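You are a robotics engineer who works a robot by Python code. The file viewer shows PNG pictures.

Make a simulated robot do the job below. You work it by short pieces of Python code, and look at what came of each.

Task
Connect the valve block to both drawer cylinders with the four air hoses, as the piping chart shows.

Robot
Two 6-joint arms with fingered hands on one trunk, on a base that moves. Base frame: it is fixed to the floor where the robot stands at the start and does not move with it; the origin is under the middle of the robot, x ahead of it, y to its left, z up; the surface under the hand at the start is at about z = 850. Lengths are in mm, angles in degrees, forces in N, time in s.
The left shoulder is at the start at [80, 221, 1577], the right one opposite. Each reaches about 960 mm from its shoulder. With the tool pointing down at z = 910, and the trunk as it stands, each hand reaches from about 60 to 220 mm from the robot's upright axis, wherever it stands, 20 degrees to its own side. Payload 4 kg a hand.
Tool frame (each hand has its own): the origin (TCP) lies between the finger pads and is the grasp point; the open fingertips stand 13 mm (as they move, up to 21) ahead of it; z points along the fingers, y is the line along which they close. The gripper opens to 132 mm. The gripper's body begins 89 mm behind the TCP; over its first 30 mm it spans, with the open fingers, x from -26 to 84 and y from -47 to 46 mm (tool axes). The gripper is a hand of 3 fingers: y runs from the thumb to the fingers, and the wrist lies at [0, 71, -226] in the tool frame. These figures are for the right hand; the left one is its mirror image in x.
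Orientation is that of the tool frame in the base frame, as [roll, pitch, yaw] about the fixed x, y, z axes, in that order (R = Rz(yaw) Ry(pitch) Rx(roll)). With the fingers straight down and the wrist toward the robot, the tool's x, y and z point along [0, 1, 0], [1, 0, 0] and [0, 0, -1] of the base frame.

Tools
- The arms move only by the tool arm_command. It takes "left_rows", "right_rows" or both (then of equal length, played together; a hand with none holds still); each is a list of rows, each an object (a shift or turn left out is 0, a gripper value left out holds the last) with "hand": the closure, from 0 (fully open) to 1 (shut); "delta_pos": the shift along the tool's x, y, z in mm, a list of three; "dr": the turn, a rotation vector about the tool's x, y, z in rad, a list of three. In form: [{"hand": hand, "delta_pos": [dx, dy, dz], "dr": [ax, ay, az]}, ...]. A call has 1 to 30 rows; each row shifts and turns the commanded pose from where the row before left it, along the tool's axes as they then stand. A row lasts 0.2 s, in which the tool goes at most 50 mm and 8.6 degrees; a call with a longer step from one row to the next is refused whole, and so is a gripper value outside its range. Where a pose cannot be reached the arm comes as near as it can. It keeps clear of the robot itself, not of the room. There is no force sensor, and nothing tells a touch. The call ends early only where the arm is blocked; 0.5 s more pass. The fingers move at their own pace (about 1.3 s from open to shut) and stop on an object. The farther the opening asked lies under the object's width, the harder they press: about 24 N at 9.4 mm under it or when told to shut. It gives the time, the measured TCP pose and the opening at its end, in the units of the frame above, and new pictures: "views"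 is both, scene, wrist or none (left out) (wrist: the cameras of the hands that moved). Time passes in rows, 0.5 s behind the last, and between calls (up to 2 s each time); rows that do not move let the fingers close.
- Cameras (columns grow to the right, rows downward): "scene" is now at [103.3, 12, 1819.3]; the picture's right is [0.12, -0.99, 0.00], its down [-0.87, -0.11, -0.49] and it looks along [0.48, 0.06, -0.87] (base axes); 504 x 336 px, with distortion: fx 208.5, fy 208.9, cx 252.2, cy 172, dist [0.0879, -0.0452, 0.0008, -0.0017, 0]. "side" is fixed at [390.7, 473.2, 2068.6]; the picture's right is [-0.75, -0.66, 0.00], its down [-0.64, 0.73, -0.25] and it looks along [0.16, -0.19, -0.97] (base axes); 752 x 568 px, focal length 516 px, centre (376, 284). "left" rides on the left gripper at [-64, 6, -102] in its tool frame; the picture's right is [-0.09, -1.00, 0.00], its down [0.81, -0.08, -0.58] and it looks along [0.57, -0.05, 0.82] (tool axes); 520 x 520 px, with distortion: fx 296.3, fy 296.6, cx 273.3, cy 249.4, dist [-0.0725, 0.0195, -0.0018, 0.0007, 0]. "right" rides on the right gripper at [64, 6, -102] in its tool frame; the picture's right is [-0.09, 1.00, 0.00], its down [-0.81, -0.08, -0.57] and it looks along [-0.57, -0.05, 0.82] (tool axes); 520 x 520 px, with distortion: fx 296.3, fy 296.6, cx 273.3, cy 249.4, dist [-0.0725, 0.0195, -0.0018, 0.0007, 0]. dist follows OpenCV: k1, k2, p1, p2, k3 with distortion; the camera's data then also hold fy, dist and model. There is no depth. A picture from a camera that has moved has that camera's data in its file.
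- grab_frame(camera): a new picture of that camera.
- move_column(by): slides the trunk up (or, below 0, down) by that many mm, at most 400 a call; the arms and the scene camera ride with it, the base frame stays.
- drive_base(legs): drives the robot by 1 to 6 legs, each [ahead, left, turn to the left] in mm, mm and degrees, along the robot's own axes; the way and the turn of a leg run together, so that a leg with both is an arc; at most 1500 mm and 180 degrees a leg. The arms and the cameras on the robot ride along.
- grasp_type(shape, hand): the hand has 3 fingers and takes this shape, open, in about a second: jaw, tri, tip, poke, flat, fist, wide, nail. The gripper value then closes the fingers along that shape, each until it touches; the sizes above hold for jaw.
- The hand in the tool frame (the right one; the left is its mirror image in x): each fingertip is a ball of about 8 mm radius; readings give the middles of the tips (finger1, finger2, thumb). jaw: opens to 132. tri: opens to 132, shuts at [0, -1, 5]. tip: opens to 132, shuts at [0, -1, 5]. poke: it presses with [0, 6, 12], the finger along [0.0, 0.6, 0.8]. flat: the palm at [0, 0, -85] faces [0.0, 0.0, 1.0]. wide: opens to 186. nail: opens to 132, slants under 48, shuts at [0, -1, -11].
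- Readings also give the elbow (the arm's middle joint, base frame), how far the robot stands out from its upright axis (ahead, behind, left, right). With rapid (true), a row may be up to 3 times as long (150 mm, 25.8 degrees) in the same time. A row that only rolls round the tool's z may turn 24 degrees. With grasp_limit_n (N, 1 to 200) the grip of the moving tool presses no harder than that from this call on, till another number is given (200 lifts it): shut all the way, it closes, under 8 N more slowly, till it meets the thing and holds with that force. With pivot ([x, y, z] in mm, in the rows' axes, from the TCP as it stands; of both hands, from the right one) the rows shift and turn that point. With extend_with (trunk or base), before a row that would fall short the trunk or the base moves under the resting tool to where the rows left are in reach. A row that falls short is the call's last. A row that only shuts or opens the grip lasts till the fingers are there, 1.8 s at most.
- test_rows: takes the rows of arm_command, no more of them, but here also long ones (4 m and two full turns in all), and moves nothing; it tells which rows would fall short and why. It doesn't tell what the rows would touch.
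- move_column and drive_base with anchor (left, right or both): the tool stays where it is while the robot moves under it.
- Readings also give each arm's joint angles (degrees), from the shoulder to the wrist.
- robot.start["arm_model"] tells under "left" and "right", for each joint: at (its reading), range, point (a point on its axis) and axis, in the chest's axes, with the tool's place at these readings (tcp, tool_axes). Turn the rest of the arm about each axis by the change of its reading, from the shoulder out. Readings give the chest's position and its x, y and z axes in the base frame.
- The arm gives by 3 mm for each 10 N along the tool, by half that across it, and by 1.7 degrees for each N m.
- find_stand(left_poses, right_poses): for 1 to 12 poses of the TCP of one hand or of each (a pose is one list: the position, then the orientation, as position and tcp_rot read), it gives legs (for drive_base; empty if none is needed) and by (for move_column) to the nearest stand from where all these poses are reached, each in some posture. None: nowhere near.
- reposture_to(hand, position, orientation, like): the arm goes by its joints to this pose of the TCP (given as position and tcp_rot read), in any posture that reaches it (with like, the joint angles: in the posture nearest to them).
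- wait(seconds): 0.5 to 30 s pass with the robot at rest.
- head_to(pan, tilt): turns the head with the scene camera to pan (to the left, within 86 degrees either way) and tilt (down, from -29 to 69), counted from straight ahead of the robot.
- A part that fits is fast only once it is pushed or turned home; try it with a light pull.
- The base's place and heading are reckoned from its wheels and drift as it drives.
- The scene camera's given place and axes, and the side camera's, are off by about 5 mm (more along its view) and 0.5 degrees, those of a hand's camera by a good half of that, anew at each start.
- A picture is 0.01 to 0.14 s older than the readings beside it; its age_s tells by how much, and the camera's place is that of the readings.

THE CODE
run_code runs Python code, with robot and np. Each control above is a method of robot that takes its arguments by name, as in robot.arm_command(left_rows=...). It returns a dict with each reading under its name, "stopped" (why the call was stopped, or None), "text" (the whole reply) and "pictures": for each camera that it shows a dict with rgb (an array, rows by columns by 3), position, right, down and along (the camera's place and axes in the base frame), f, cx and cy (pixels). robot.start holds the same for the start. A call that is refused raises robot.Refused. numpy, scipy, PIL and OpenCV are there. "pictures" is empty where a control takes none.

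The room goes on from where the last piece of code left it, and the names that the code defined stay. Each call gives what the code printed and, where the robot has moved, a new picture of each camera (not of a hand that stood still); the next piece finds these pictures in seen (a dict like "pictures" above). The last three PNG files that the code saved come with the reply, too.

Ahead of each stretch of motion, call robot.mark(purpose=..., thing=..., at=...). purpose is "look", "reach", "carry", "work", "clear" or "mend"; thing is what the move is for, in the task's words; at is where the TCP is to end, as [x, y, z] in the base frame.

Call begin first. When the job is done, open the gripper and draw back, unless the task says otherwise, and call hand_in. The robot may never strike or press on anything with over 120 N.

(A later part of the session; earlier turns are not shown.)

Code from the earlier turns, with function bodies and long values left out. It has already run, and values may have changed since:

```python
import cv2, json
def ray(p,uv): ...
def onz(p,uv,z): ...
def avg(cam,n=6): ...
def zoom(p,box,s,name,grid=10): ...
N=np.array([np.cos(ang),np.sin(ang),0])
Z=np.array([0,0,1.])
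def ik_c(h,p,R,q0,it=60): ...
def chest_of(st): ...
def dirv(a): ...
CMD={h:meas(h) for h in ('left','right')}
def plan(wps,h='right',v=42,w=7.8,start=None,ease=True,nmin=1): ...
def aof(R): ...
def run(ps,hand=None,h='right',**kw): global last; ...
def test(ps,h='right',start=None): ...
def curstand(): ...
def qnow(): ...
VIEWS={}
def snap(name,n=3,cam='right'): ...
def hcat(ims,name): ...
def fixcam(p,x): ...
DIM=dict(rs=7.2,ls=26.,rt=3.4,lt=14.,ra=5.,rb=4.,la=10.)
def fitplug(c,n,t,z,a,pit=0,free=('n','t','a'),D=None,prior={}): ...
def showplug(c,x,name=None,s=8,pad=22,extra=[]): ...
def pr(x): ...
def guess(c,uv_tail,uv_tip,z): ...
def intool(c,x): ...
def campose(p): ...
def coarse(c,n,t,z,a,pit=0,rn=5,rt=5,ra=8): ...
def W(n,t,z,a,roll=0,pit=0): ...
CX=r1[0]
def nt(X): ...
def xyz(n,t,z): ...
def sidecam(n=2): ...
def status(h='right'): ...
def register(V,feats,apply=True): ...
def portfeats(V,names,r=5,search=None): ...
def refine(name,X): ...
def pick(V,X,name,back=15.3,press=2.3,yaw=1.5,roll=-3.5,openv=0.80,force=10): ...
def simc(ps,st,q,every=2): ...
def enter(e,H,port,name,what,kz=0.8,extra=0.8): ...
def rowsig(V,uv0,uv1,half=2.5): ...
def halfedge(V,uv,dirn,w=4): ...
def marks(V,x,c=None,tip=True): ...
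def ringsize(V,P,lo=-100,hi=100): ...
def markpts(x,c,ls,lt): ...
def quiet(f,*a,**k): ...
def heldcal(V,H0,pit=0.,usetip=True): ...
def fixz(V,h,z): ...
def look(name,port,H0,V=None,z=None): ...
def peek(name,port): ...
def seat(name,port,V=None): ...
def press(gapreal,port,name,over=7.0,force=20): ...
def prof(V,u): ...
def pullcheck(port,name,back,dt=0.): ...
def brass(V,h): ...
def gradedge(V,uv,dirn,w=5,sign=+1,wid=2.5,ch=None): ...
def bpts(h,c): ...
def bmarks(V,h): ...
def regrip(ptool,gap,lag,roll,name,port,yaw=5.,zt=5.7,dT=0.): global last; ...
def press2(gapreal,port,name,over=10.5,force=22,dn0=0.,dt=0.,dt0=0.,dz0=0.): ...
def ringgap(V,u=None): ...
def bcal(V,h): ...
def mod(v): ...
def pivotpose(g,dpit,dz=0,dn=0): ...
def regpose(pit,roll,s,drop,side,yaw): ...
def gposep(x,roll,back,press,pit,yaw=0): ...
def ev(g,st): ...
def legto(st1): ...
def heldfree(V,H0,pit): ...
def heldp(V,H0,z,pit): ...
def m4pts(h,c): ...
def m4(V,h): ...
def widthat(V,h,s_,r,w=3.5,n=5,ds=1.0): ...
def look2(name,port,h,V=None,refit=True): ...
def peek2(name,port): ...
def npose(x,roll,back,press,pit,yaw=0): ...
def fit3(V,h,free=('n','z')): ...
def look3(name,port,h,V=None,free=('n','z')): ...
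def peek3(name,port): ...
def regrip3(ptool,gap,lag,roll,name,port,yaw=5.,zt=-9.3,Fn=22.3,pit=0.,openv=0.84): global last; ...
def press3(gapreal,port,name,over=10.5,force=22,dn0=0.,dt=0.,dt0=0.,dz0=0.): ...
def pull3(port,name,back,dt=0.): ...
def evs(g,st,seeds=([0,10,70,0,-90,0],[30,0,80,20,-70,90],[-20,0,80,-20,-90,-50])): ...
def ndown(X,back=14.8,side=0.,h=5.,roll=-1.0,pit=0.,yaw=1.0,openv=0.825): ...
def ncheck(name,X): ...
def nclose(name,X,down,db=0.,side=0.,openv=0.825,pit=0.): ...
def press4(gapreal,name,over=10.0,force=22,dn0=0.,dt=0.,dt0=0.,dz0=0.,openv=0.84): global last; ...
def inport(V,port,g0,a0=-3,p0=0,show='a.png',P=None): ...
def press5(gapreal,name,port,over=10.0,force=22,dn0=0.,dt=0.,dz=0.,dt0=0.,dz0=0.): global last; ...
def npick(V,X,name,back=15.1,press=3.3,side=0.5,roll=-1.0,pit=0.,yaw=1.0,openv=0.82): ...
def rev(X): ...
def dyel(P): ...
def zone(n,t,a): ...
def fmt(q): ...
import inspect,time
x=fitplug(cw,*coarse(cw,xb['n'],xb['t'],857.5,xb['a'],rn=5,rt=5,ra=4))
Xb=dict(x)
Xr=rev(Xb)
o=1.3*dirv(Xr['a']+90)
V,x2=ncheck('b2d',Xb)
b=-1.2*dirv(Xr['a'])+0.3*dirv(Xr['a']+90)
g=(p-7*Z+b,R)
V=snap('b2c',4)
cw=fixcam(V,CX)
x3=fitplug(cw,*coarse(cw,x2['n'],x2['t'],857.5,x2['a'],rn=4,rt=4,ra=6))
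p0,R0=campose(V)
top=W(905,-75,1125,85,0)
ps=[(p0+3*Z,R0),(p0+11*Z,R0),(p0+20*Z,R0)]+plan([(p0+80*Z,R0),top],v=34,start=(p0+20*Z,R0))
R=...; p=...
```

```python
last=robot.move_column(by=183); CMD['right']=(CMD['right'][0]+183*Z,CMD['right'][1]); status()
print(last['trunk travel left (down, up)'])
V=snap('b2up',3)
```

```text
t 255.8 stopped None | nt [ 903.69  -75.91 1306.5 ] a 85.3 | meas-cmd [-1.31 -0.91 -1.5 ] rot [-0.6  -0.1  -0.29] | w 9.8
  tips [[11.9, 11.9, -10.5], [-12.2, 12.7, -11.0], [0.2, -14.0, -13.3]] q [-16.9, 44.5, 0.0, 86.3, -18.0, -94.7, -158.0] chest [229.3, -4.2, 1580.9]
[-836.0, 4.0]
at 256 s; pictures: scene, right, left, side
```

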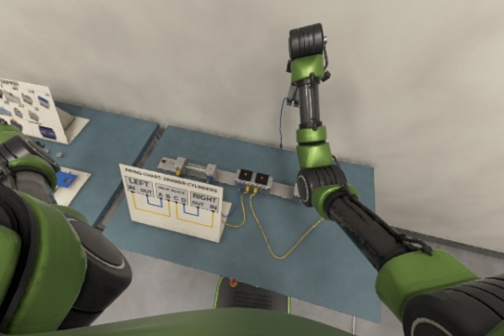

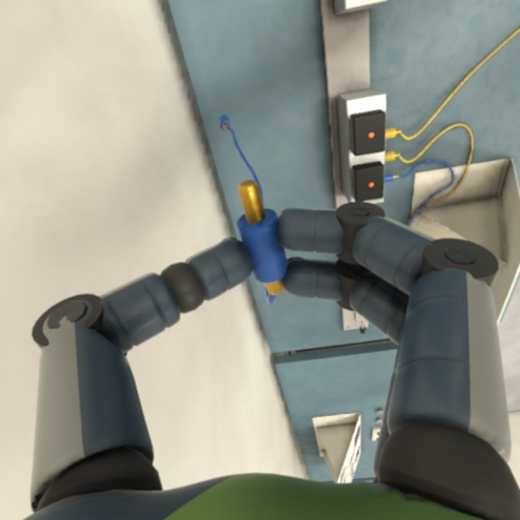

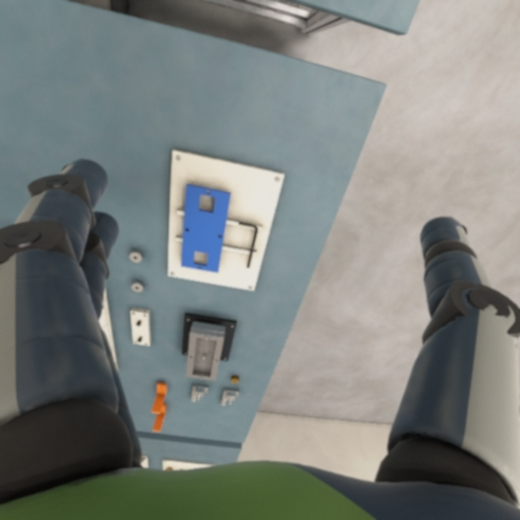

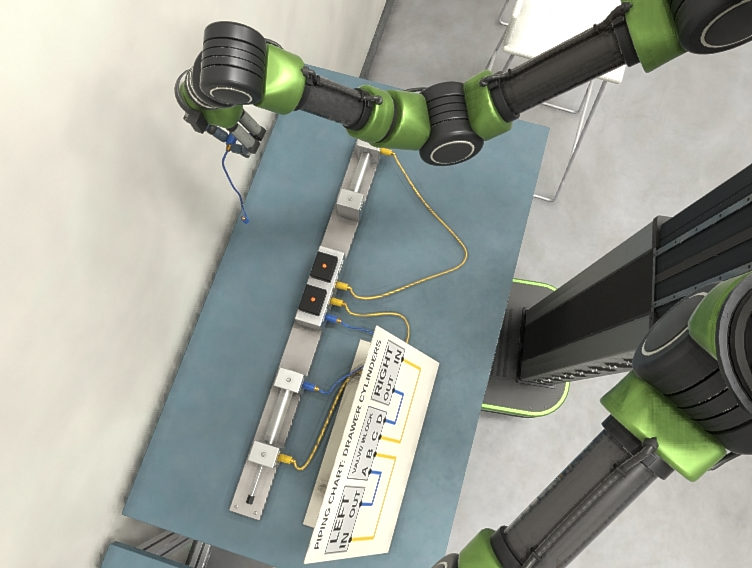

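```python
S=sidecam(3); C=avg('scene',3); V=snap('b2up',3)
a=zoom(S,(205,120,295,250),7,None); b=zoom(C,(255,80,325,170),10,None); c=zoom(V,(195,95,285,205),8,None)
hcat([a,b,c],'a.png')
```

```text
at 260 s; pictures: none, as the robot has not moved
```

View a.png

```text
The path a.png is not an absolute path, it should start with `/`. Maybe you meant /a.png?
```

```python
import os
print(os.getcwd(),os.path.getmtime('a.png'),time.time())
hcat([a,b,c],'h1.png')
```

```text
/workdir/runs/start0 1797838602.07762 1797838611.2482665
at 260 s; pictures: none, as the robot has not moved
```

```python
a=zoom(S,(205,120,295,250),6,None); b=zoom(C,(255,80,325,170),8,None); c=zoom(V,(195,95,285,205),7,None)
hcat([a,b,c],'h2.png')
```

```text
at 260 s; pictures: h2.png
```

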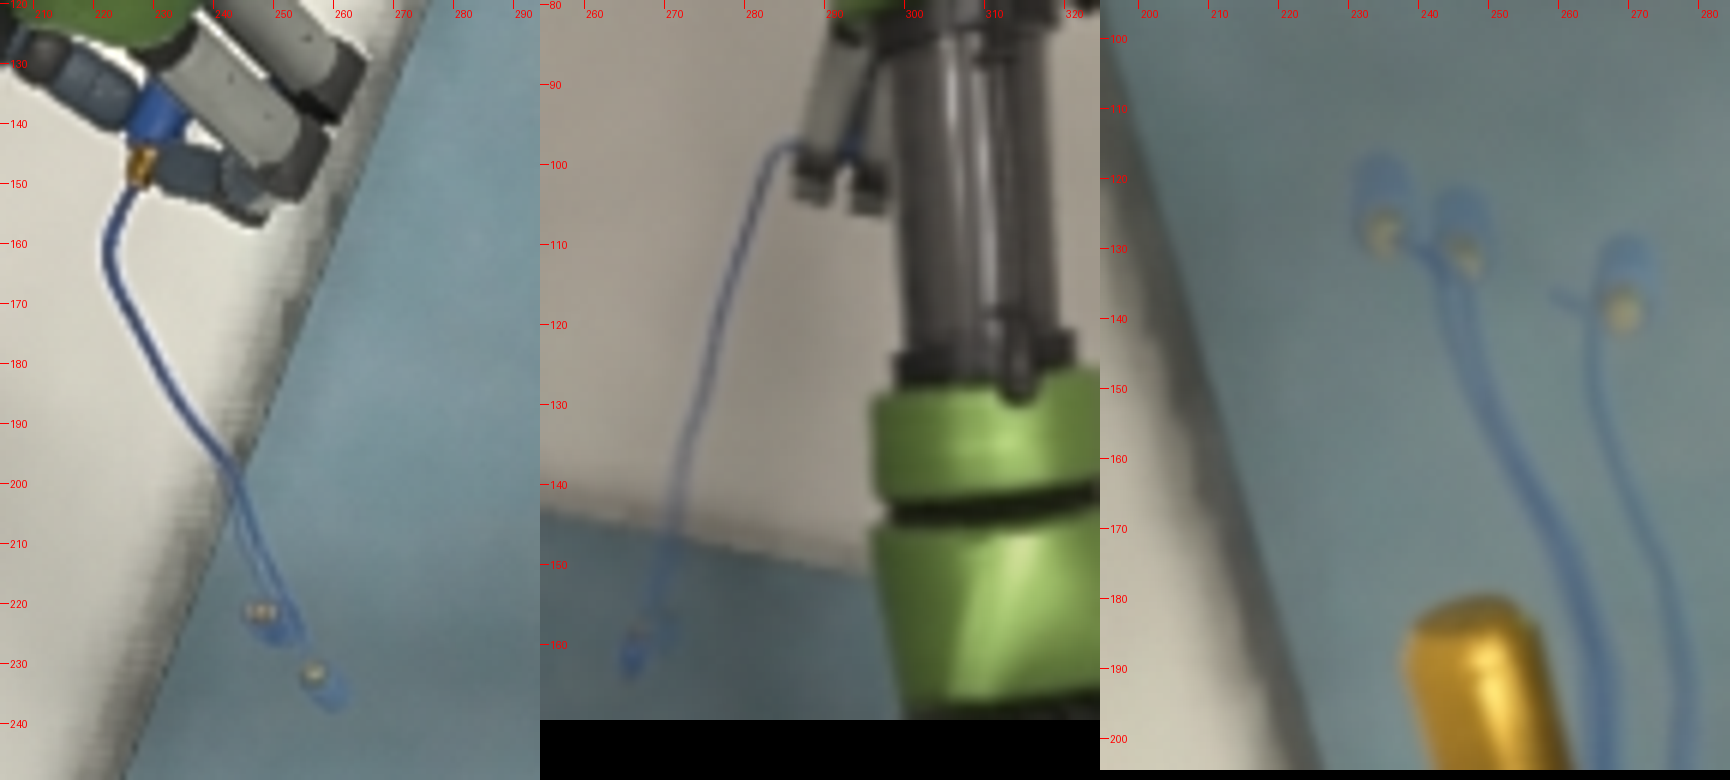

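```python
def tri(rs):
    A=np.zeros((3,3)); b=np.zeros(3)
    for o,v in rs: M=np.eye(3)-np.outer(v,v); A+=M; b+=M@o
    P=np.linalg.solve(A,b); return P,[float(np.linalg.norm((np.eye(3)-np.outer(v,v))@(P-o))) for o,v in rs]
cw=fixcam(V,CX)
P,e=tri([ray(S,(245,220)),ray(cw,(225,125)),ray(C,(281,145))]); print(nt(P),e)
S1=sidecam(1); V1=snap('tmp',1); C1=avg('scene',1)
a=zoom(S1,(225,190,295,260),7,None); b=zoom(C1,(250,125,300,175),10,None); c=zoom(V1,(205,95,305,165),7,None)
hcat([a,b,c],'h2.png')
```

```text
[969.9  -60.7  948.39] [4.075974156248132, 7.532949512587724, 4.957826490193104]
at 262 s; pictures: h2.png
```

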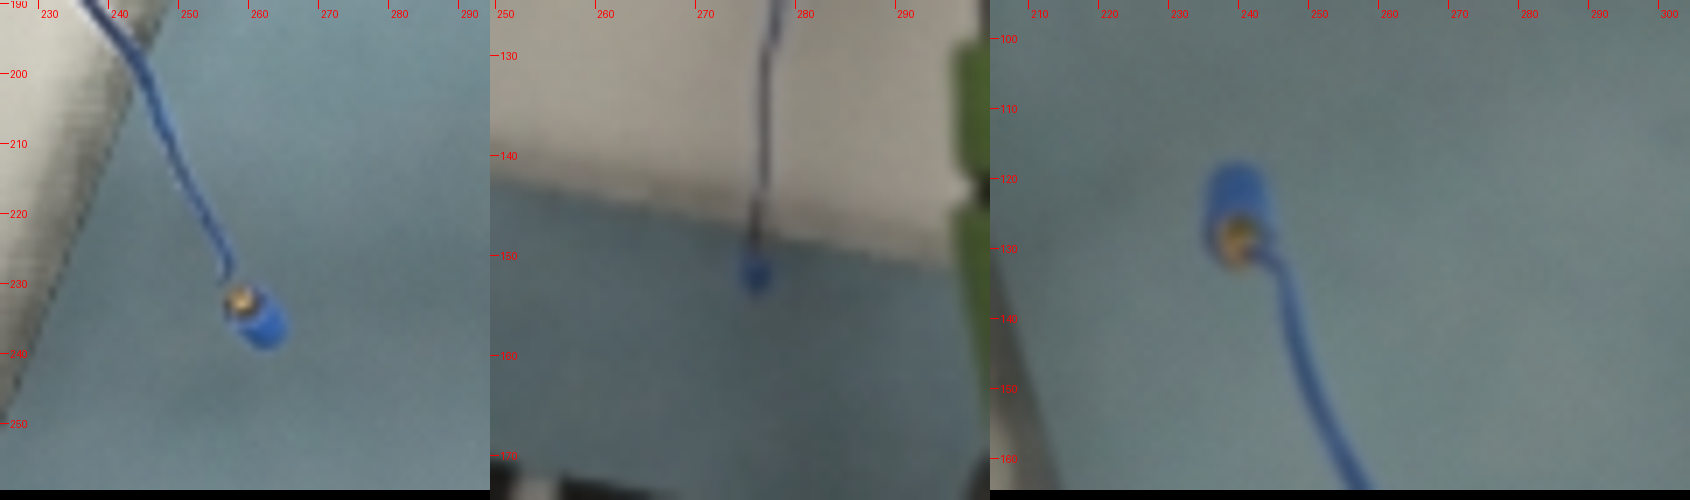

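```python
for zz in (1330,1350):
    wps=[W(850,-135,zz,83,8),W(770,-160,zz,80,20),W(690,-145,zz-10,78,30),W(645,-125,1295,78,32)]
    ps=plan(wps,v=24); print(len(ps)); test(ps)
```

```text
14
every row is in reach
right fingertips at the last pose, as now bent (base frame): [[623.0, 145.0, 1299.0], [616.0, 168.0, 1299.0], [640.0, 161.0, 1314.0]]
15
every row is in reach
right fingertips at the last pose, as now bent (base frame): [[623.0, 145.0, 1299.0], [616.0, 169.0, 1299.0], [640.0, 162.0, 1314.0]]
at 265 s; pictures: scene, side
```

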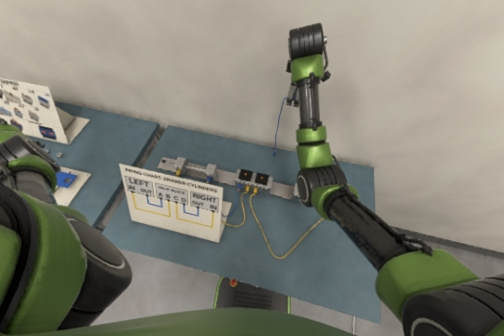

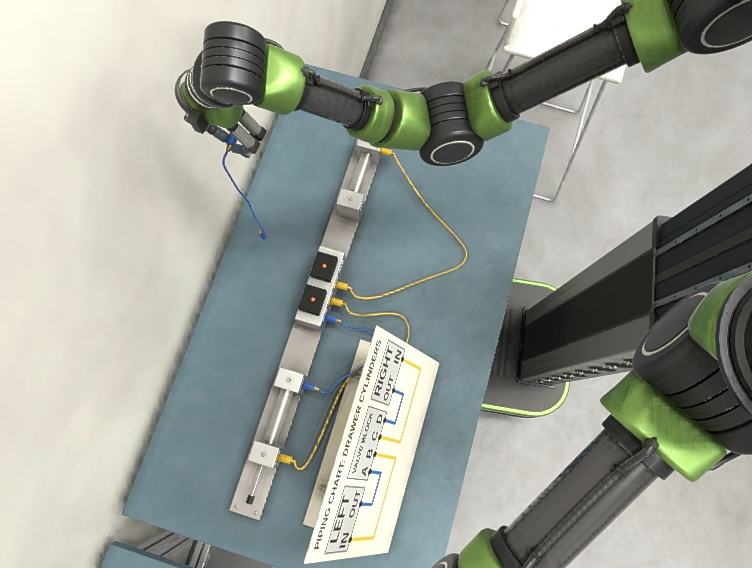

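```python
wps=[W(850,-130,1335,83,7),W(770,-160,1340,80,17),W(690,-150,1325,78,24),W(645,-130,1290,78,24)]
ps=plan(wps,v=22); print(len(ps)); test(ps)
q=simc(ps,curstand(),qnow())
def blob(p,box):
    im=p['rgb'][box[1]:box[3],box[0]:box[2]].astype(float); s=cv2.GaussianBlur(im[...,2]-im[...,1],(0,0),2.5); v,u=np.unravel_index(s.argmax(),s.shape); return (u+box[0],v+box[1])
for i in range(10):
    r=robot.grab_frame(camera='right'); p=r['pictures']['right'] if 'pictures' in r else r
    uv=blob(p,(205,90,310,172)); print(r.get('time_s'),uv,nt(onz(fixcam(p,CX),uv,925)))
```

```text
16
every row is in reach
right fingertips at the last pose, as now bent (base frame): [[625.0, 141.0, 1297.0], [619.0, 164.0, 1295.0], [644.0, 158.0, 1308.0]]
0 [ 900.  -83. 1312.] [ -17.   45.   87.  -19.  -95. -158.] err 0.1 clear 317
2 [ 873. -111. 1328.] [ -16.   40.   98.  -20.  -98. -161.] err 0.0 clear 315
4 [ 841. -136. 1336.] [ -16.   35.  110.  -23. -100. -163.] err 0.0 clear 315
6 [ 803. -153. 1339.] [ -17.   29.  121.  -27. -101. -164.] err 0.0 clear 319
8 [ 762. -160. 1340.] [ -21.   23.  130.  -32. -100. -163.] err 0.0 clear 323
10 [ 721. -158. 1334.] [ -26.   16.  137.  -39.  -99. -162.] err 0.0 clear 327
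12 [ 683. -147. 1322.] [ -34.   10.  142.  -47.  -98. -158.] err 0.0 clear 337
14 [ 652. -133. 1297.] [ -40.    5.  143.  -51.  -97. -152.] err 0.0 clear 347
15 [ 645. -130. 1290.] [ -41.    4.  142.  -52.  -97. -151.] err 0.0 clear 340
min clear 315
None (np.int64(250), np.int64(124)) [939.67 -44.3  925.  ]
None (np.int64(250), np.int64(124)) [939.67 -44.3  925.  ]
None (np.int64(250), np.int64(124)) [939.67 -44.3  925.  ]
None (np.int64(250), np.int64(124)) [939.67 -44.3  925.  ]
None (np.int64(250), np.int64(124)) [939.67 -44.3  925.  ]
None (np.int64(250), np.int64(124)) [939.67 -44.3  925.  ]
None (np.int64(250), np.int64(124)) [939.67 -44.3  925.  ]
None (np.int64(250), np.int64(124)) [939.67 -44.3  925.  ]
None (np.int64(250), np.int64(124)) [939.67 -44.3  925.  ]
None (np.int64(250), np.int64(124)) [939.67 -44.3  925.  ]
at 267 s; pictures: scene, side
```

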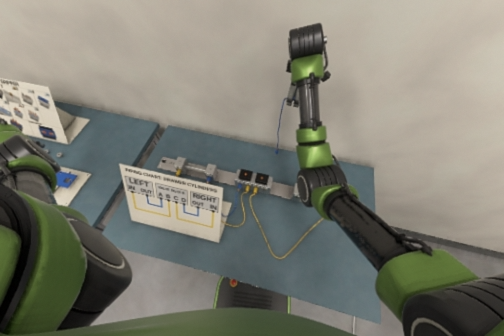

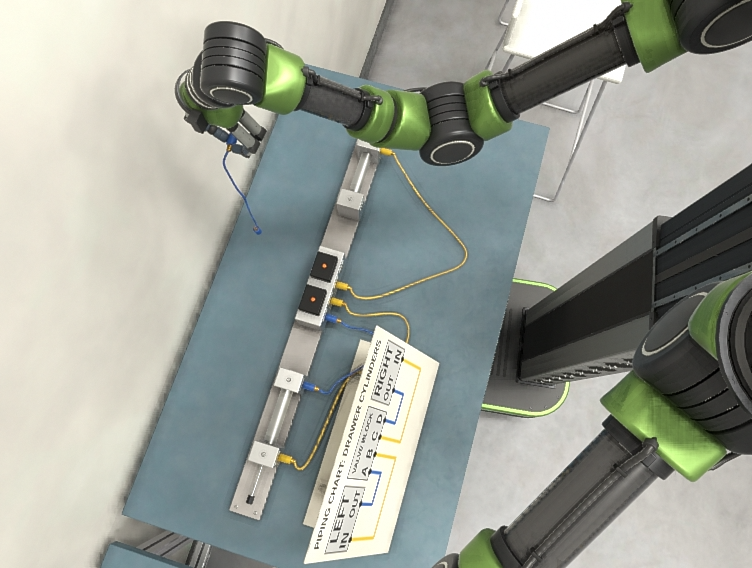

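```python
robot.mark(purpose='carry',thing='second blue hose, over the rail to the front of the ports',at=[float(v) for v in xyz(600,-430,848)])
run(ps)
S1=sidecam(1); V1=snap('tmp',1); C1=avg('scene',1)
```

```text
t 270.6 stopped None | nt [ 642.93 -130.49 1292.5 ] a 78.3 | meas-cmd [-2.07 -0.49  2.5 ] rot [-0.3  -0.21 -0.22] | w 9.7
  tips [[11.9, 11.9, -10.5], [-12.2, 12.7, -11.0], [0.1, -12.5, -13.1]] q [-41.7, 2.5, 0.0, 143.9, -52.0, -97.3, -150.5] chest [227.1, -4.5, 1581.0]
at 271 s; pictures: scene, right, side
```

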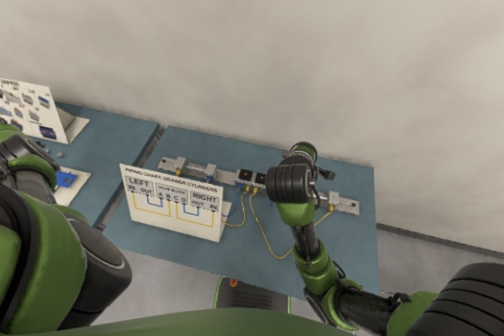

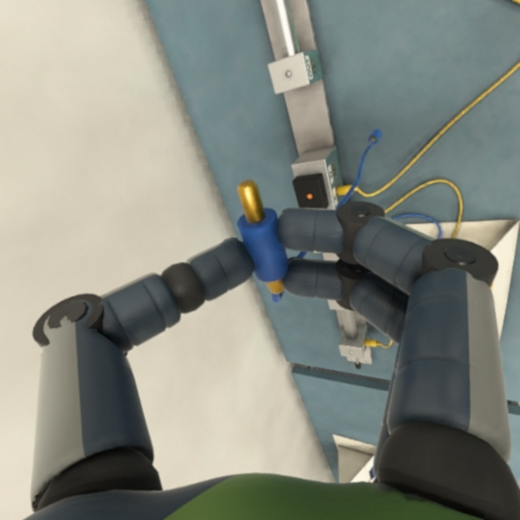

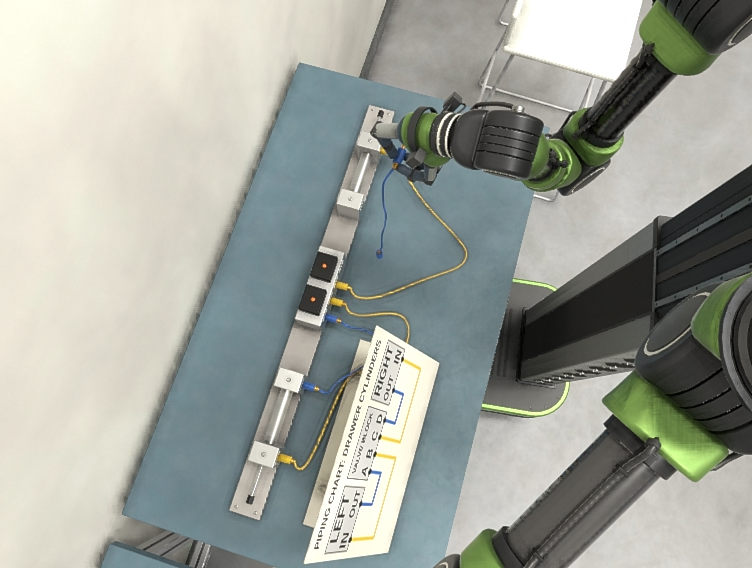

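```python
P,e=tri([ray(sidecam(1),(379,254)),ray(fixcam(V1,CX),(375,137))]); print(nt(P),e)
Xp=dict(DIM,n=598,t=-436,z=857.5,a=-120,pit=0)
gp=npose(rev(Xp),-1,16,1.0,0); print(nt(gp[0]),aof(gp[1]))
wps=[W(642,-142,1250,77,20),W(634,-205,1190,73,13),W(622,-300,1095,67,5),W(611,-380,985,62,0),(gp[0]+45*Z,gp[1])]
ps=plan(wps,v=30)+[(gp[0]+h*Z,gp[1]) for h in (30,18,9,3,0)]
print(len(ps)); test(ps)
q=simc(ps,curstand(),qnow())
# later pick of this plug with the hand the right way round
g2=npose(Xp,-1,15,0,0)
q2=simc(plan([W(640,-80,900,90,0)],start=ps[-1]),curstand(),q,every=6)
q3=simc(plan([W(700,-27,900,0,-27),W(620,-330,940,-70,0),g2],start=W(640,-80,900,90,0)),curstand(),q2,every=6)
```

```text
[651.23 -77.91 941.89] [1.8579992950858468, 1.8579992950857067]
[ 605.14 -421.65  846.42] 59.99999999999999
23
every row is in reach
right fingertips at the last pose, as now bent (base frame): [[712.0, -134.0, 858.0], [713.0, -110.0, 858.0], [738.0, -124.0, 859.0]]
0 [ 644. -133. 1275.] [ -40.    2.  142.  -51.  -96. -149.] err 0.0 clear 332
2 [ 639. -162. 1225.] [ -34.   -5.  140.  -45.  -94. -145.] err 0.0 clear 318
4 [ 634. -207. 1188.] [ -25.  -10.  140.  -38.  -90. -144.] err 0.0 clear 332
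6 [ 628. -250. 1147.] [ -16.  -16.  138.  -31.  -84. -145.] err 0.0 clear 350
8 [ 623. -292. 1105.] [  -6.  -19.  134.  -25.  -77. -147.] err 0.0 clear 374
10 [ 618. -329. 1059.] [   4.  -21.  129.  -21.  -69. -151.] err 0.0 clear 390
12 [ 613. -364. 1011.] [  12.  -21.  121.  -16.  -62. -155.] err 0.0 clear 409
14 [ 609. -393.  960.] [  19.  -20.  112.  -13.  -54. -159.] err 0.0 clear 426
16 [ 606. -417.  905.] [  24.  -18.  102.  -12.  -46. -162.] err 0.0 clear 443
18 [ 605. -422.  876.] [  26.  -17.   96.  -12.  -41. -162.] err 0.0 clear 446
20 [ 605. -422.  855.] [  26.  -16.   91.  -13.  -38. -161.] err 0.1 clear 444
22 [ 605. -422.  846.] [  26.  -16.   89.  -13.  -36. -160.] err 0.0 clear 444
min clear 318
0 [ 607. -403.  849.] [  22.  -16.   90.  -15.  -37. -157.] err 0.0 clear 429
6 [ 630. -175.  885.] [ -22.  -12.   93.  -30.  -52. -130.] err 0.0 clear 226
9 [640. -80. 900.] [ -34.   -4.   87.  -31.  -56. -128.] err 0.0 clear 142
min clear 142
0 [644. -72. 900.] [ -34.   -2.   86.  -31.  -58. -124.] err 0.0 clear 133
6 [679. -26. 900.] [-31.  11.  71. -26. -77. -88.] err 0.0 clear 102
12 [700. -27. 900.] [-24.  15.  66. -11. -89. -56.] err 0.0 clear 152
18 [ 655. -203.  927.] [  -9.    3.   86.  -13. -115.  -34.] err 10.4 clear 264
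19 [ 643. -242.  932.] [  -5.    1.   89.  -14. -115.  -32.] err 34.0 clear 292
20 [ 633. -279.  936.] [  -0.   -0.   91.  -15. -115.  -31.] err 56.0 clear 320
21 [ 625. -310.  939.] [   4.   -0.   92.  -16. -115.  -28.] err 75.8 clear 345
22 [ 620. -332.  940.] [   7.    0.   91.  -15. -115.  -24.] err 92.5 clear 364
23 [ 616. -351.  936.] [  11.    0.   91.  -13. -115.  -20.] err 93.6 clear 383
24 [ 613. -368.  927.] [  15.    0.   89.  -10. -115.  -15.] err 86.5 clear 401
25 [ 610. -383.  914.] [  19.    1.   86.   -7. -115.  -10.] err 72.2 clear 419
26 [ 608. -397.  898.] [  23.    2.   82.   -3. -115.   -5.] err 52.0 clear 436
27 [ 607. -410.  879.] [  26.    3.   77.    0. -115.    0.] err 27.2 clear 447
29 [ 606. -424.  847.] [  30.    5.   69.    5. -113.    8.] err 0.0 clear 451
min clear 97
at 274 s; pictures: scene, side
```

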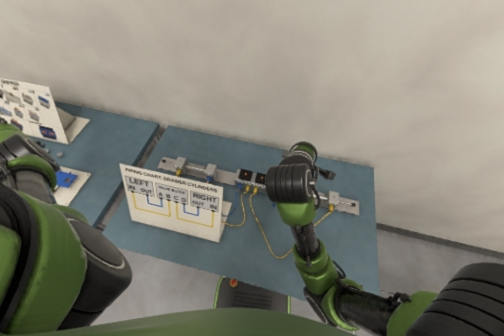

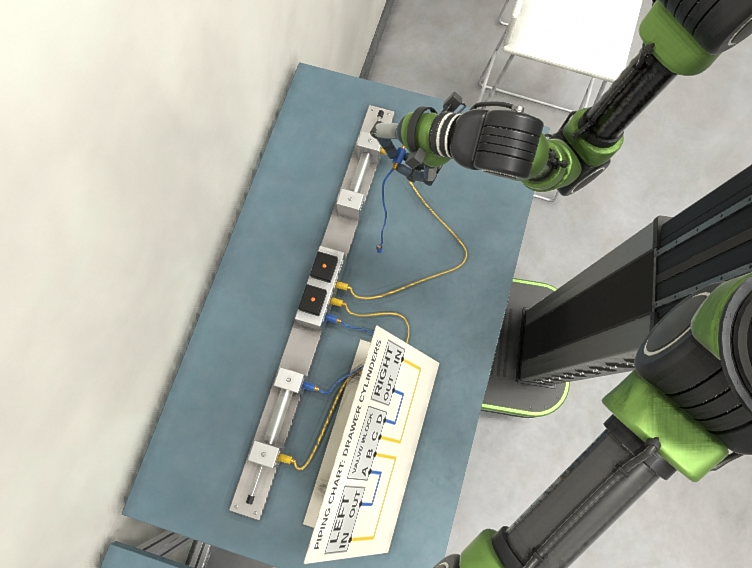

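```python
st=curstand(); c,Rz=chest_of(st)
def iq(g,q0):
    q,e=ik_c('right',Rz.T@(g[0]+[0,0,2]-c),Rz.T@g[1],np.array(q0,float)); return q,e
print(qnow())
for n,t in [(600,-430),(540,-400),(500,-330),(480,-260),(660,-260),(640,-220),(600,-180)]:
    for a in (-130,-110,-90,-70,-50):
        X_=dict(DIM,n=n,t=t,z=857.5,a=a,pit=0)
        q1,e1=iq(npose(rev(X_),-1,16,0,0),[10,-16,89,-13,-36,-150]); q2,e2=iq(npose(X_,-1,15,-24,0),[10,5,75,0,-100,0])
        print(n,t,a,'put',q1.round(),'%.0f'%e1,'| pick',q2.round(),'%.0f'%e2)
```

```text
[ -41.7    2.5  143.9  -52.   -97.3 -150.5]
600 -430 -130 put [  22.  -14.   88.  -25.  -40. -140.] 0 | pick [  31.    4.   74.   11. -115.   18.] 1
600 -430 -110 put [  27.  -16.   89.   -1.  -35. -172.] 35 | pick [  27.    3.   75.    0. -115.    1.] 13
600 -430 -90 put [  33.  -14.   90.   23.  -43. -172.] 253 | pick [  24.    2.   76.  -11. -115.  -18.] 4
600 -430 -70 put [  38.   -7.   87.   35.  -58. -172.] 394 | pick [  21.   -0.   79.  -22. -111.  -35.] 0
600 -430 -50 put [  39.    1.   79.   39.  -70. -172.] 491 | pick [  19.   -3.   82.  -30. -104.  -52.] 0
540 -400 -130 put [  18.  -24.   95.  -29.  -40. -133.] 0 | pick [  30.   -7.   86.   12. -115.   19.] 6
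540 -400 -110 put [  24.  -25.   96.   -5.  -32. -172.] 8 | pick [  26.   -7.   86.    1. -115.    2.] 19
540 -400 -90 put [  33.  -23.   97.   24.  -41. -172.] 260 | pick [  22.   -8.   87.  -10. -115.  -15.] 10
540 -400 -70 put [  40.  -16.   95.   36.  -58. -172.] 405 | pick [  18.  -10.   89.  -20. -112.  -32.] 0
540 -400 -50 put [  40.   -9.   89.   39.  -71. -172.] 494 | pick [  15.  -13.   91.  -29. -105.  -48.] 0
500 -330 -130 put [  -6.  -29.   98.  -41.  -51. -106.] 0 | pick [  19.  -16.   93.   19. -112.   30.] 0
500 -330 -110 put [   0.  -32.   99.  -30.  -36. -133.] 0 | pick [  14.  -15.   93.    9. -115.   15.] 5
500 -330 -90 put [  10.  -33.  100.    2.  -28. -172.] 64 | pick [   9.  -16.   93.   -1. -115.   -1.] 12
500 -330 -70 put [  24.  -28.  102.   32.  -45. -172.] 337 | pick [   4.  -17.   94.  -11. -115.  -17.] 0
500 -330 -50 put [  29.  -21.   99.   38.  -63. -172.] 454 | pick [  -1.  -19.   96.  -21. -110.  -33.] 0
480 -260 -130 put [-31. -27.  97. -42. -67. -86.] 0 | pick [   3.  -19.   96.   27. -105.   45.] 0
480 -260 -110 put [ -30.  -30.   99.  -42.  -53. -101.] 0 | pick [  -2.  -18.   95.   19. -111.   31.] 0
480 -260 -90 put [ -24.  -33.  100.  -33.  -37. -127.] 0 | pick [  -7.  -17.   95.   10. -115.   16.] 1
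480 -260 -70 put [ -14.  -35.  101.   -2.  -27. -172.] 25 | pick [ -13.  -17.   95.    0. -115.    1.] 10
480 -260 -50 put [   3.  -31.  103.   31.  -44. -172.] 332 | pick [ -18.  -19.   96.  -10. -115.  -15.] 0
660 -260 -130 put [ -11.   -4.   78.  -39.  -58. -105.] 0 | pick [   5.    8.   68.   26. -106.   43.] 0
660 -260 -110 put [  -9.   -7.   82.  -32.  -46. -127.] 0 | pick [   2.   10.   66.   17. -111.   27.] 0
660 -260 -90 put [  -5.  -10.   84.  -14.  -37. -159.] 0 | pick [  -1.   10.   66.    6. -115.    9.] 0
660 -260 -70 put [  -0.  -10.   85.   12.  -38. -172.] 148 | pick [  -4.    9.   67.   -6. -115.   -9.] 0
660 -260 -50 put [   5.   -5.   83.   30.  -50. -172.] 324 | pick [  -7.    7.   69.  -17. -112.  -27.] 0
640 -220 -130 put [-19.  -5.  79. -40. -63. -98.] 0 | pick [  -1.    6.   72.   29. -104.   49.] 0
640 -220 -110 put [ -17.   -8.   82.  -35.  -50. -118.] 0 | pick [  -4.    8.   69.   20. -110.   33.] 0
640 -220 -90 put [ -14.  -11.   85.  -22.  -39. -146.] 0 | pick [  -7.    8.   68.   10. -114.   16.] 0
640 -220 -70 put [  -9.  -12.   86.    3.  -36. -172.] 70 | pick [ -10.    8.   69.   -2. -115.   -2.] 5
640 -220 -50 put [  -3.   -9.   86.   25.  -45. -172.] 272 | pick [ -13.    6.   71.  -13. -114.  -20.] 0
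600 -180 -130 put [-29.  -7.  81. -41. -69. -91.] 0 | pick [  -8.    1.   77.   32. -101.   55.] 0
600 -180 -110 put [ -28.  -10.   84.  -39.  -56. -108.] 0 | pick [ -11.    3.   75.   24. -109.   40.] 0
600 -180 -90 put [ -25.  -13.   87.  -30.  -44. -131.] 0 | pick [ -14.    4.   74.   15. -114.   23.] 0
600 -180 -70 put [ -21.  -15.   89.   -9.  -35. -166.] 0 | pick [ -18.    4.   73.    4. -115.    6.] 11
600 -180 -50 put [ -15.  -14.   90.   17.  -39. -172.] 194 | pick [ -21.    3.   75.   -8. -115.  -12.] 8
at 274 s; pictures: none, as the robot has not moved
```

```python
for n,t in [(600,-430),(620,-450),(630,-470),(610,-480)]:
    for a in (-140,-130,-120,-105):
        X_=dict(DIM,n=n,t=t,z=857.5,a=a,pit=0); s=''
        for roll,pr_ in ((-1,0),(2,0),(4,0),(4,-24),(10,-70)):
            q2,e2=iq(npose(X_,roll,15,pr_,0),[10,5,75,0,-100,0]); s+=' | %d: %.1f e%.0f'%(roll,q2[4],e2)
        q1,e1=iq(npose(rev(X_),-1,16,0,0),[10,-16,89,-13,-36,-150])
        print(n,t,a,s,' put',q1.round(),'%.0f'%e1)
S=sidecam(2)
for uv in [(548,128),(300,63),(535,190),(380,106),(393,112)]: print(uv,nt(onz(S,uv,850)))
```

```text
600 -430 -140  | -1: -108.9 e0 | 2: -110.7 e0 | 4: -111.9 e0 | 4: -115.0 e10 | 10: -115.0 e93  put [  20.  -13.   87.  -32.  -46. -125.] 0
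600 -430 -130  | -1: -110.7 e0 | 2: -112.5 e0 | 4: -113.7 e0 | 4: -115.0 e23 | 10: -115.0 e112  put [  22.  -14.   88.  -25.  -40. -140.] 0
600 -430 -120  | -1: -111.9 e0 | 2: -113.7 e0 | 4: -114.9 e0 | 4: -115.0 e32 | 10: -115.0 e125  put [  24.  -15.   89.  -15.  -36. -158.] 0
600 -430 -105  | -1: -112.3 e0 | 2: -114.2 e0 | 4: -115.0 e2 | 4: -115.0 e35 | 10: -115.0 e130  put [  28.  -16.   90.    6.  -35. -172.] 95
620 -450 -140  | -1: -108.1 e0 | 2: -109.6 e0 | 4: -110.6 e0 | 4: -115.0 e3 | 10: -115.0 e86  put [  23.  -10.   84.  -31.  -45. -129.] 0
620 -450 -130  | -1: -109.7 e0 | 2: -111.3 e0 | 4: -112.2 e0 | 4: -115.0 e15 | 10: -115.0 e103  put [  25.  -11.   85.  -23.  -40. -144.] 0
620 -450 -120  | -1: -110.8 e0 | 2: -112.3 e0 | 4: -113.3 e0 | 4: -115.0 e23 | 10: -115.0 e114  put [  27.  -12.   86.  -12.  -36. -162.] 0
620 -450 -105  | -1: -111.1 e0 | 2: -112.7 e0 | 4: -113.7 e0 | 4: -115.0 e26 | 10: -115.0 e117  put [  31.  -12.   87.    8.  -36. -172.] 116
630 -470 -140  | -1: -107.4 e0 | 2: -108.7 e0 | 4: -109.5 e0 | 4: -114.8 e0 | 10: -115.0 e81  put [  26.   -7.   82.  -29.  -44. -133.] 0
630 -470 -130  | -1: -108.9 e0 | 2: -110.2 e0 | 4: -111.0 e0 | 4: -115.0 e9 | 10: -115.0 e96  put [  28.   -8.   83.  -20.  -39. -149.] 0
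630 -470 -120  | -1: -109.8 e0 | 2: -111.1 e0 | 4: -111.9 e0 | 4: -115.0 e16 | 10: -115.0 e105  put [  30.   -9.   84.   -8.  -36. -167.] 0
630 -470 -105  | -1: -109.9 e0 | 2: -111.3 e0 | 4: -112.1 e0 | 4: -115.0 e17 | 10: -115.0 e106  put [  34.   -9.   84.   11.  -37. -172.] 140
610 -480 -140  | -1: -108.8 e0 | 2: -110.3 e0 | 4: -111.2 e0 | 4: -115.0 e8 | 10: -115.0 e93  put [  29.  -10.   84.  -27.  -42. -137.] 0
610 -480 -130  | -1: -110.1 e0 | 2: -111.6 e0 | 4: -112.5 e0 | 4: -115.0 e18 | 10: -115.0 e107  put [  31.  -11.   85.  -17.  -38. -153.] 0
610 -480 -120  | -1: -110.8 e0 | 2: -112.3 e0 | 4: -113.2 e0 | 4: -115.0 e23 | 10: -115.0 e115  put [  33.  -11.   86.   -5.  -35. -172.] 5
610 -480 -105  | -1: -110.6 e0 | 2: -112.2 e0 | 4: -113.2 e0 | 4: -115.0 e22 | 10: -115.0 e112  put [  37.  -11.   86.   15.  -39. -172.] 172
(548, 128) [ 330.16 -568.77  850.  ]
(300, 63) [1021.94 -567.71  850.  ]
(535, 190) [ 324.71 -385.22  850.  ]
(380, 106) [ 774.01 -503.45  850.  ]
(393, 112) [ 735.65 -496.13  850.  ]
at 276 s; pictures: none, as the robot has not moved
```

```python
print(len(ps),nt(ps[0][0]),nt(ps[-1][0]))
robot.mark(purpose='carry',thing='second blue hose, laid out in front of the ports',at=[float(v) for v in ps[-1][0]])
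run(ps)
V=snap('b2put',3)
```

```text
23 [ 644.08 -132.86 1275.48] [ 605.14 -421.65  846.42]
t 281.3 stopped None | nt [ 602.51 -420.62  849.6 ] a 60.2 | meas-cmd [-2.63  1.03  3.18] rot [-0.1  -0.2  -0.19] | w 9.7
  tips [[11.9, 11.9, -10.5], [-12.1, 12.6, -11.7], [0.1, -12.5, -13.1]] q [26.2, -16.4, 0.0, 89.6, -11.7, -35.6, -161.4] chest [226.7, -4.6, 1581.3]
at 281 s; pictures: scene, right, side
```

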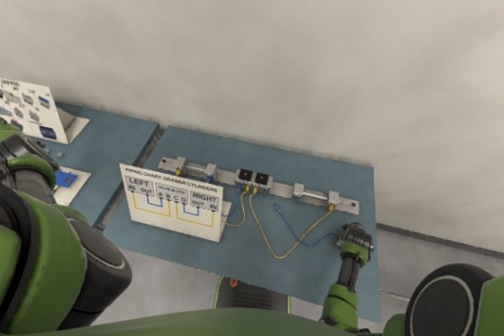

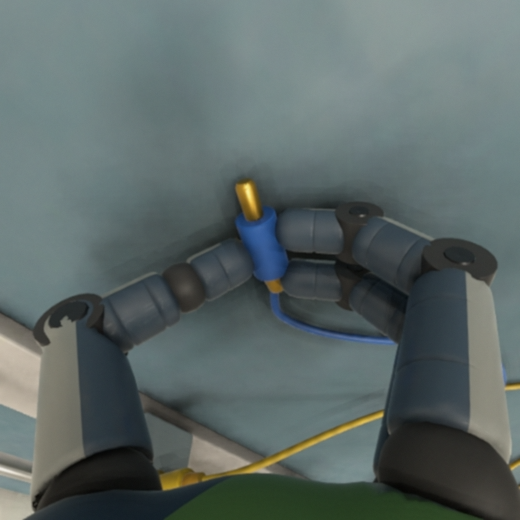

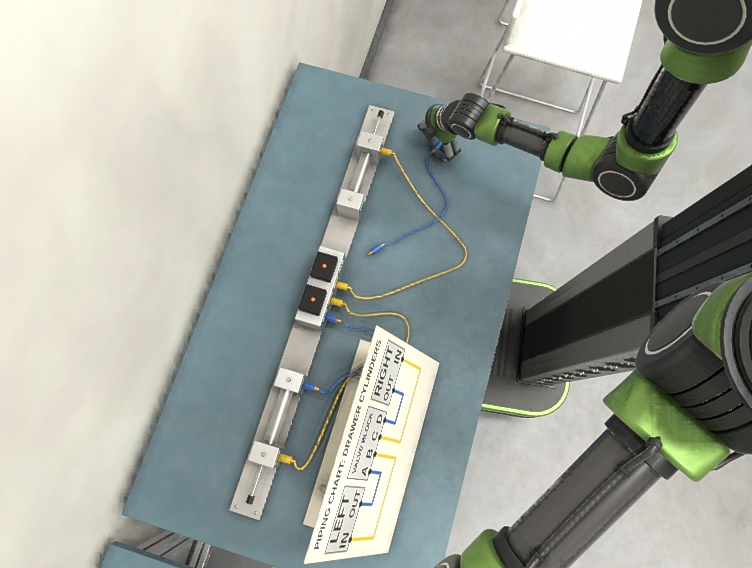

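```python
S=sidecam(4); zoom(S,(330,215,420,305),10,'b.png')
XA=fitplug(S,*coarse(S,*guess(S,(386,244),(368,254),857.5),rn=3,rt=3,ra=6)); pr(XA); showplug(S,XA,'a.png',14,14)
```

```text
{'n': 675.63, 't': -105.01, 'z': 857.5, 'a': 51.51, 'pit': 0.0, 'rs': 7.4, 'ls': 26.2, 'rt': 3.25, 'lt': 13.7, 'ra': 5.0, 'rb': 3.7, 'la': 10.0, 'rms': 0.17}
at 281 s; pictures: b.png, a.png
```

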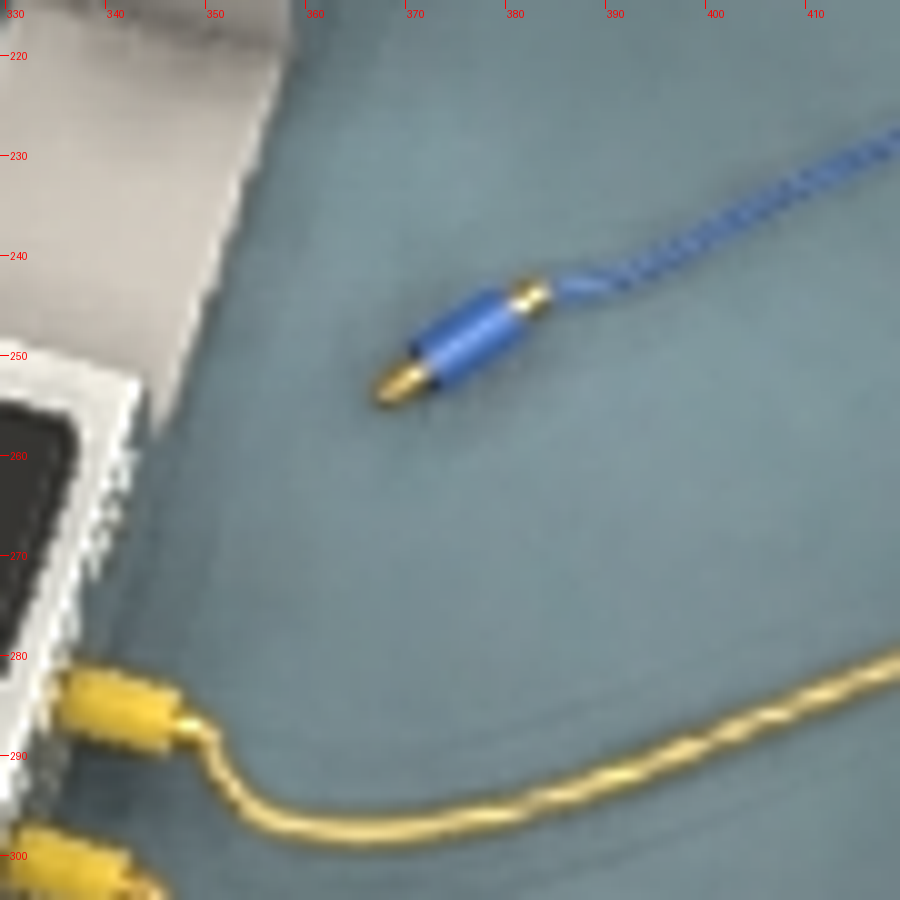

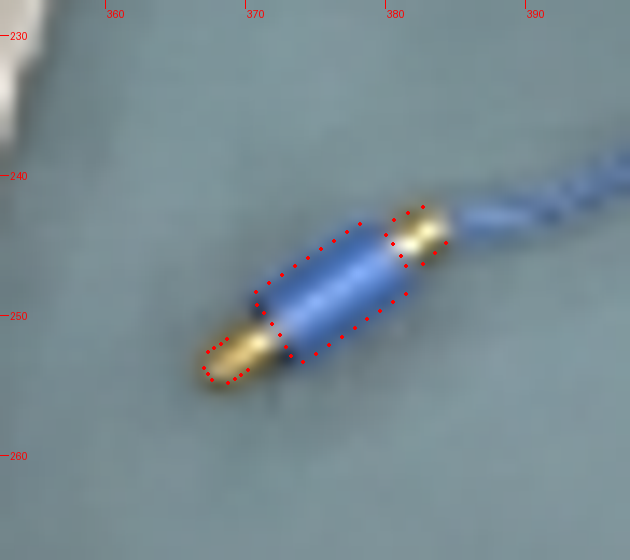

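```python
def toolray(V,uv):
    c=fixcam(V,CX); o,v=ray(c,uv); p,R=campose(V); return R.T@(o-p),R.T@v
Vo=VIEWS['b2d']
for nm,uv,xs in [('thumb knuckle centre',(52,328),(8,12)),('thumb knuckle outer',(12,345),(8,12)),('thumb mid',(168,288),(0,8)),('thumb prox outer',(22,480),(8,12)),('finger knuckle',(485,260),(20,24)),('finger knuckle outer',(519,268),(20,24))]:
    o,v=toolray(Vo,uv); print(nm,[ (o+v*(x-o[0])/v[0]).round(1) for x in xs])
zoom(S,(325,180,385,235),14,'a.png',5)
for uv in [(360,199),(357,217),(337,211),(358,207)]: print(uv,nt(onz(S,uv,934)),nt(onz(S,uv,862)))
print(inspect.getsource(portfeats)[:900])
```

```text
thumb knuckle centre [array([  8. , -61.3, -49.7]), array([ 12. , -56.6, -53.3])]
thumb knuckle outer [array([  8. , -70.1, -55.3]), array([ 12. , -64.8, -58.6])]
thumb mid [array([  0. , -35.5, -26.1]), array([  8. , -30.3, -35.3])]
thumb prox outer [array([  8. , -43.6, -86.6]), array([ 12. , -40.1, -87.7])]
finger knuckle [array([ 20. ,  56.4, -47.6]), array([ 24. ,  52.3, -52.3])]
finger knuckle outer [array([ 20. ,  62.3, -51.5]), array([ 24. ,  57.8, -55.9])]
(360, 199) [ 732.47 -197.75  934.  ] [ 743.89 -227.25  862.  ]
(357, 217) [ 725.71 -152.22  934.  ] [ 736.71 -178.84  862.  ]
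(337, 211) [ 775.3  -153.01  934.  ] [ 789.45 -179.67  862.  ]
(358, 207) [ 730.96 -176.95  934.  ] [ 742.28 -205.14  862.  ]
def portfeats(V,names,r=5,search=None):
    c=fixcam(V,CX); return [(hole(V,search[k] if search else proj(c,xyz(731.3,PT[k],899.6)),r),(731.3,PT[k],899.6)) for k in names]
at 281 s; pictures: a.png
```

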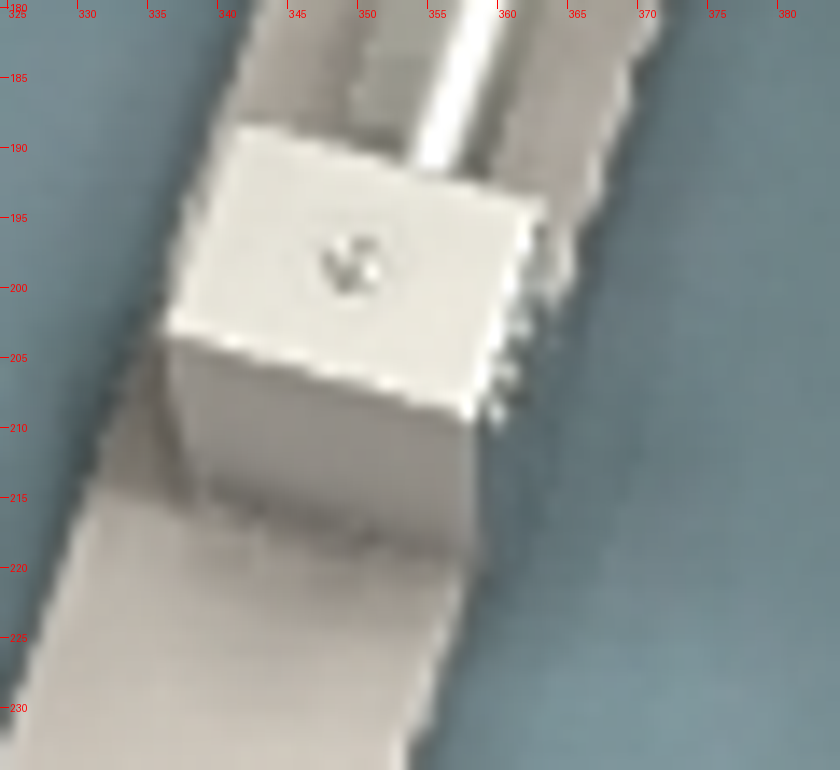

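```python
p,R=CMD['right']; p1=p-1.5*Z
hov=npose(XA,-1,15,-24,0,1.0); o=-3*N
ps=[(p1,R)]*3+plan([(p1+28*Z,R),W(598,-350,912,58,0),W(625,-200,912,55,0),(hov[0]+o+14*Z,hov[1]),(hov[0]+o,hov[1])],v=36,start=(p1,R))
for p_,R_ in ps: print(nt(p_),'%.1f'%aof(R_))
test(ps)
robot.mark(purpose='clear',thing='plug of the second blue hose, set down',at=[float(v) for v in ps[4][0]])
run(ps[:5],hand=[1.0,0.82,0.82,0.82,0.82])
robot.mark(purpose='reach',thing='plug of the second blue hose for port D',at=[float(v) for v in hov[0]-24*Z])
run(ps[5:],hand=0.82)
V,XA=refine('b2a',XA)
```

```text
[ 605.14 -421.65  844.92] 60.0
[ 605.14 -421.65  844.92] 60.0
[ 605.14 -421.65  844.92] 60.0
[ 605.14 -421.65  862.24] 60.0
[ 602.93 -408.17  891.64] 59.3
[ 599.04 -377.37  906.76] 58.6
[ 598.38 -343.37  912.  ] 57.9
[ 601.03 -308.82  912.  ] 57.2
[ 605.28 -274.43  912.  ] 56.5
[ 611.92 -240.43  912.  ] 55.8
[ 622.04 -207.31  912.  ] 55.2
[ 635.7  -175.54  910.19] 54.4
[ 649.64 -144.47  903.92] 53.7
[ 662.17 -116.88  888.61] 52.7
[ 662.5  -116.15  871.42] 52.5
every row is in reach
right fingertips at the last pose, as now bent (base frame): [[631.0, 168.0, 884.0], [636.0, 191.0, 884.0], [658.0, 174.0, 885.0]]
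t 284.5 stopped None | nt [ 601.45 -407.71  892.4 ] a 59.5 | meas-cmd [-1.48  0.46  0.76] rot [-0.54 -0.1  -0.16] | w 23.4
  tips [[12.0, 19.8, -10.5], [-11.7, 19.8, -9.5], [-0.2, -21.2, -12.5]] q [23.2, -19.3, 0.0, 99.6, -13.3, -43.1, -158.5] chest [227.0, -4.5, 1581.2]
t 287.1 stopped None | nt [ 658.85 -114.47  872.2 ] a 52.8 | meas-cmd [-3.66  1.68  0.78] rot [-0.4   0.01 -0.28] | w 23.4
  tips [[12.0, 19.8, -10.5], [-11.7, 19.8, -9.5], [-0.2, -21.2, -12.5]] q [-30.7, 1.9, 0.0, 76.3, -39.5, -71.7, -93.7] chest [226.7, -6.0, 1580.4]
{'n': 680.53, 't': -101.71, 'z': 857.5, 'a': 50.97, 'pit': 0.0, 'rs': 7.4, 'ls': 26.2, 'rt': 3.25, 'lt': 13.7, 'ra': 5.0, 'rb': 3.7, 'la': 10.0, 'rms': 0.25}
in tool (array([-24.33,  -9.93,  14.43]), array([-1.  , -0.03, -0.  ])) tcp [ 658.16 -115.23  872.18]
z by size 858.2
at 287 s; pictures: scene, right, side, a.png
```

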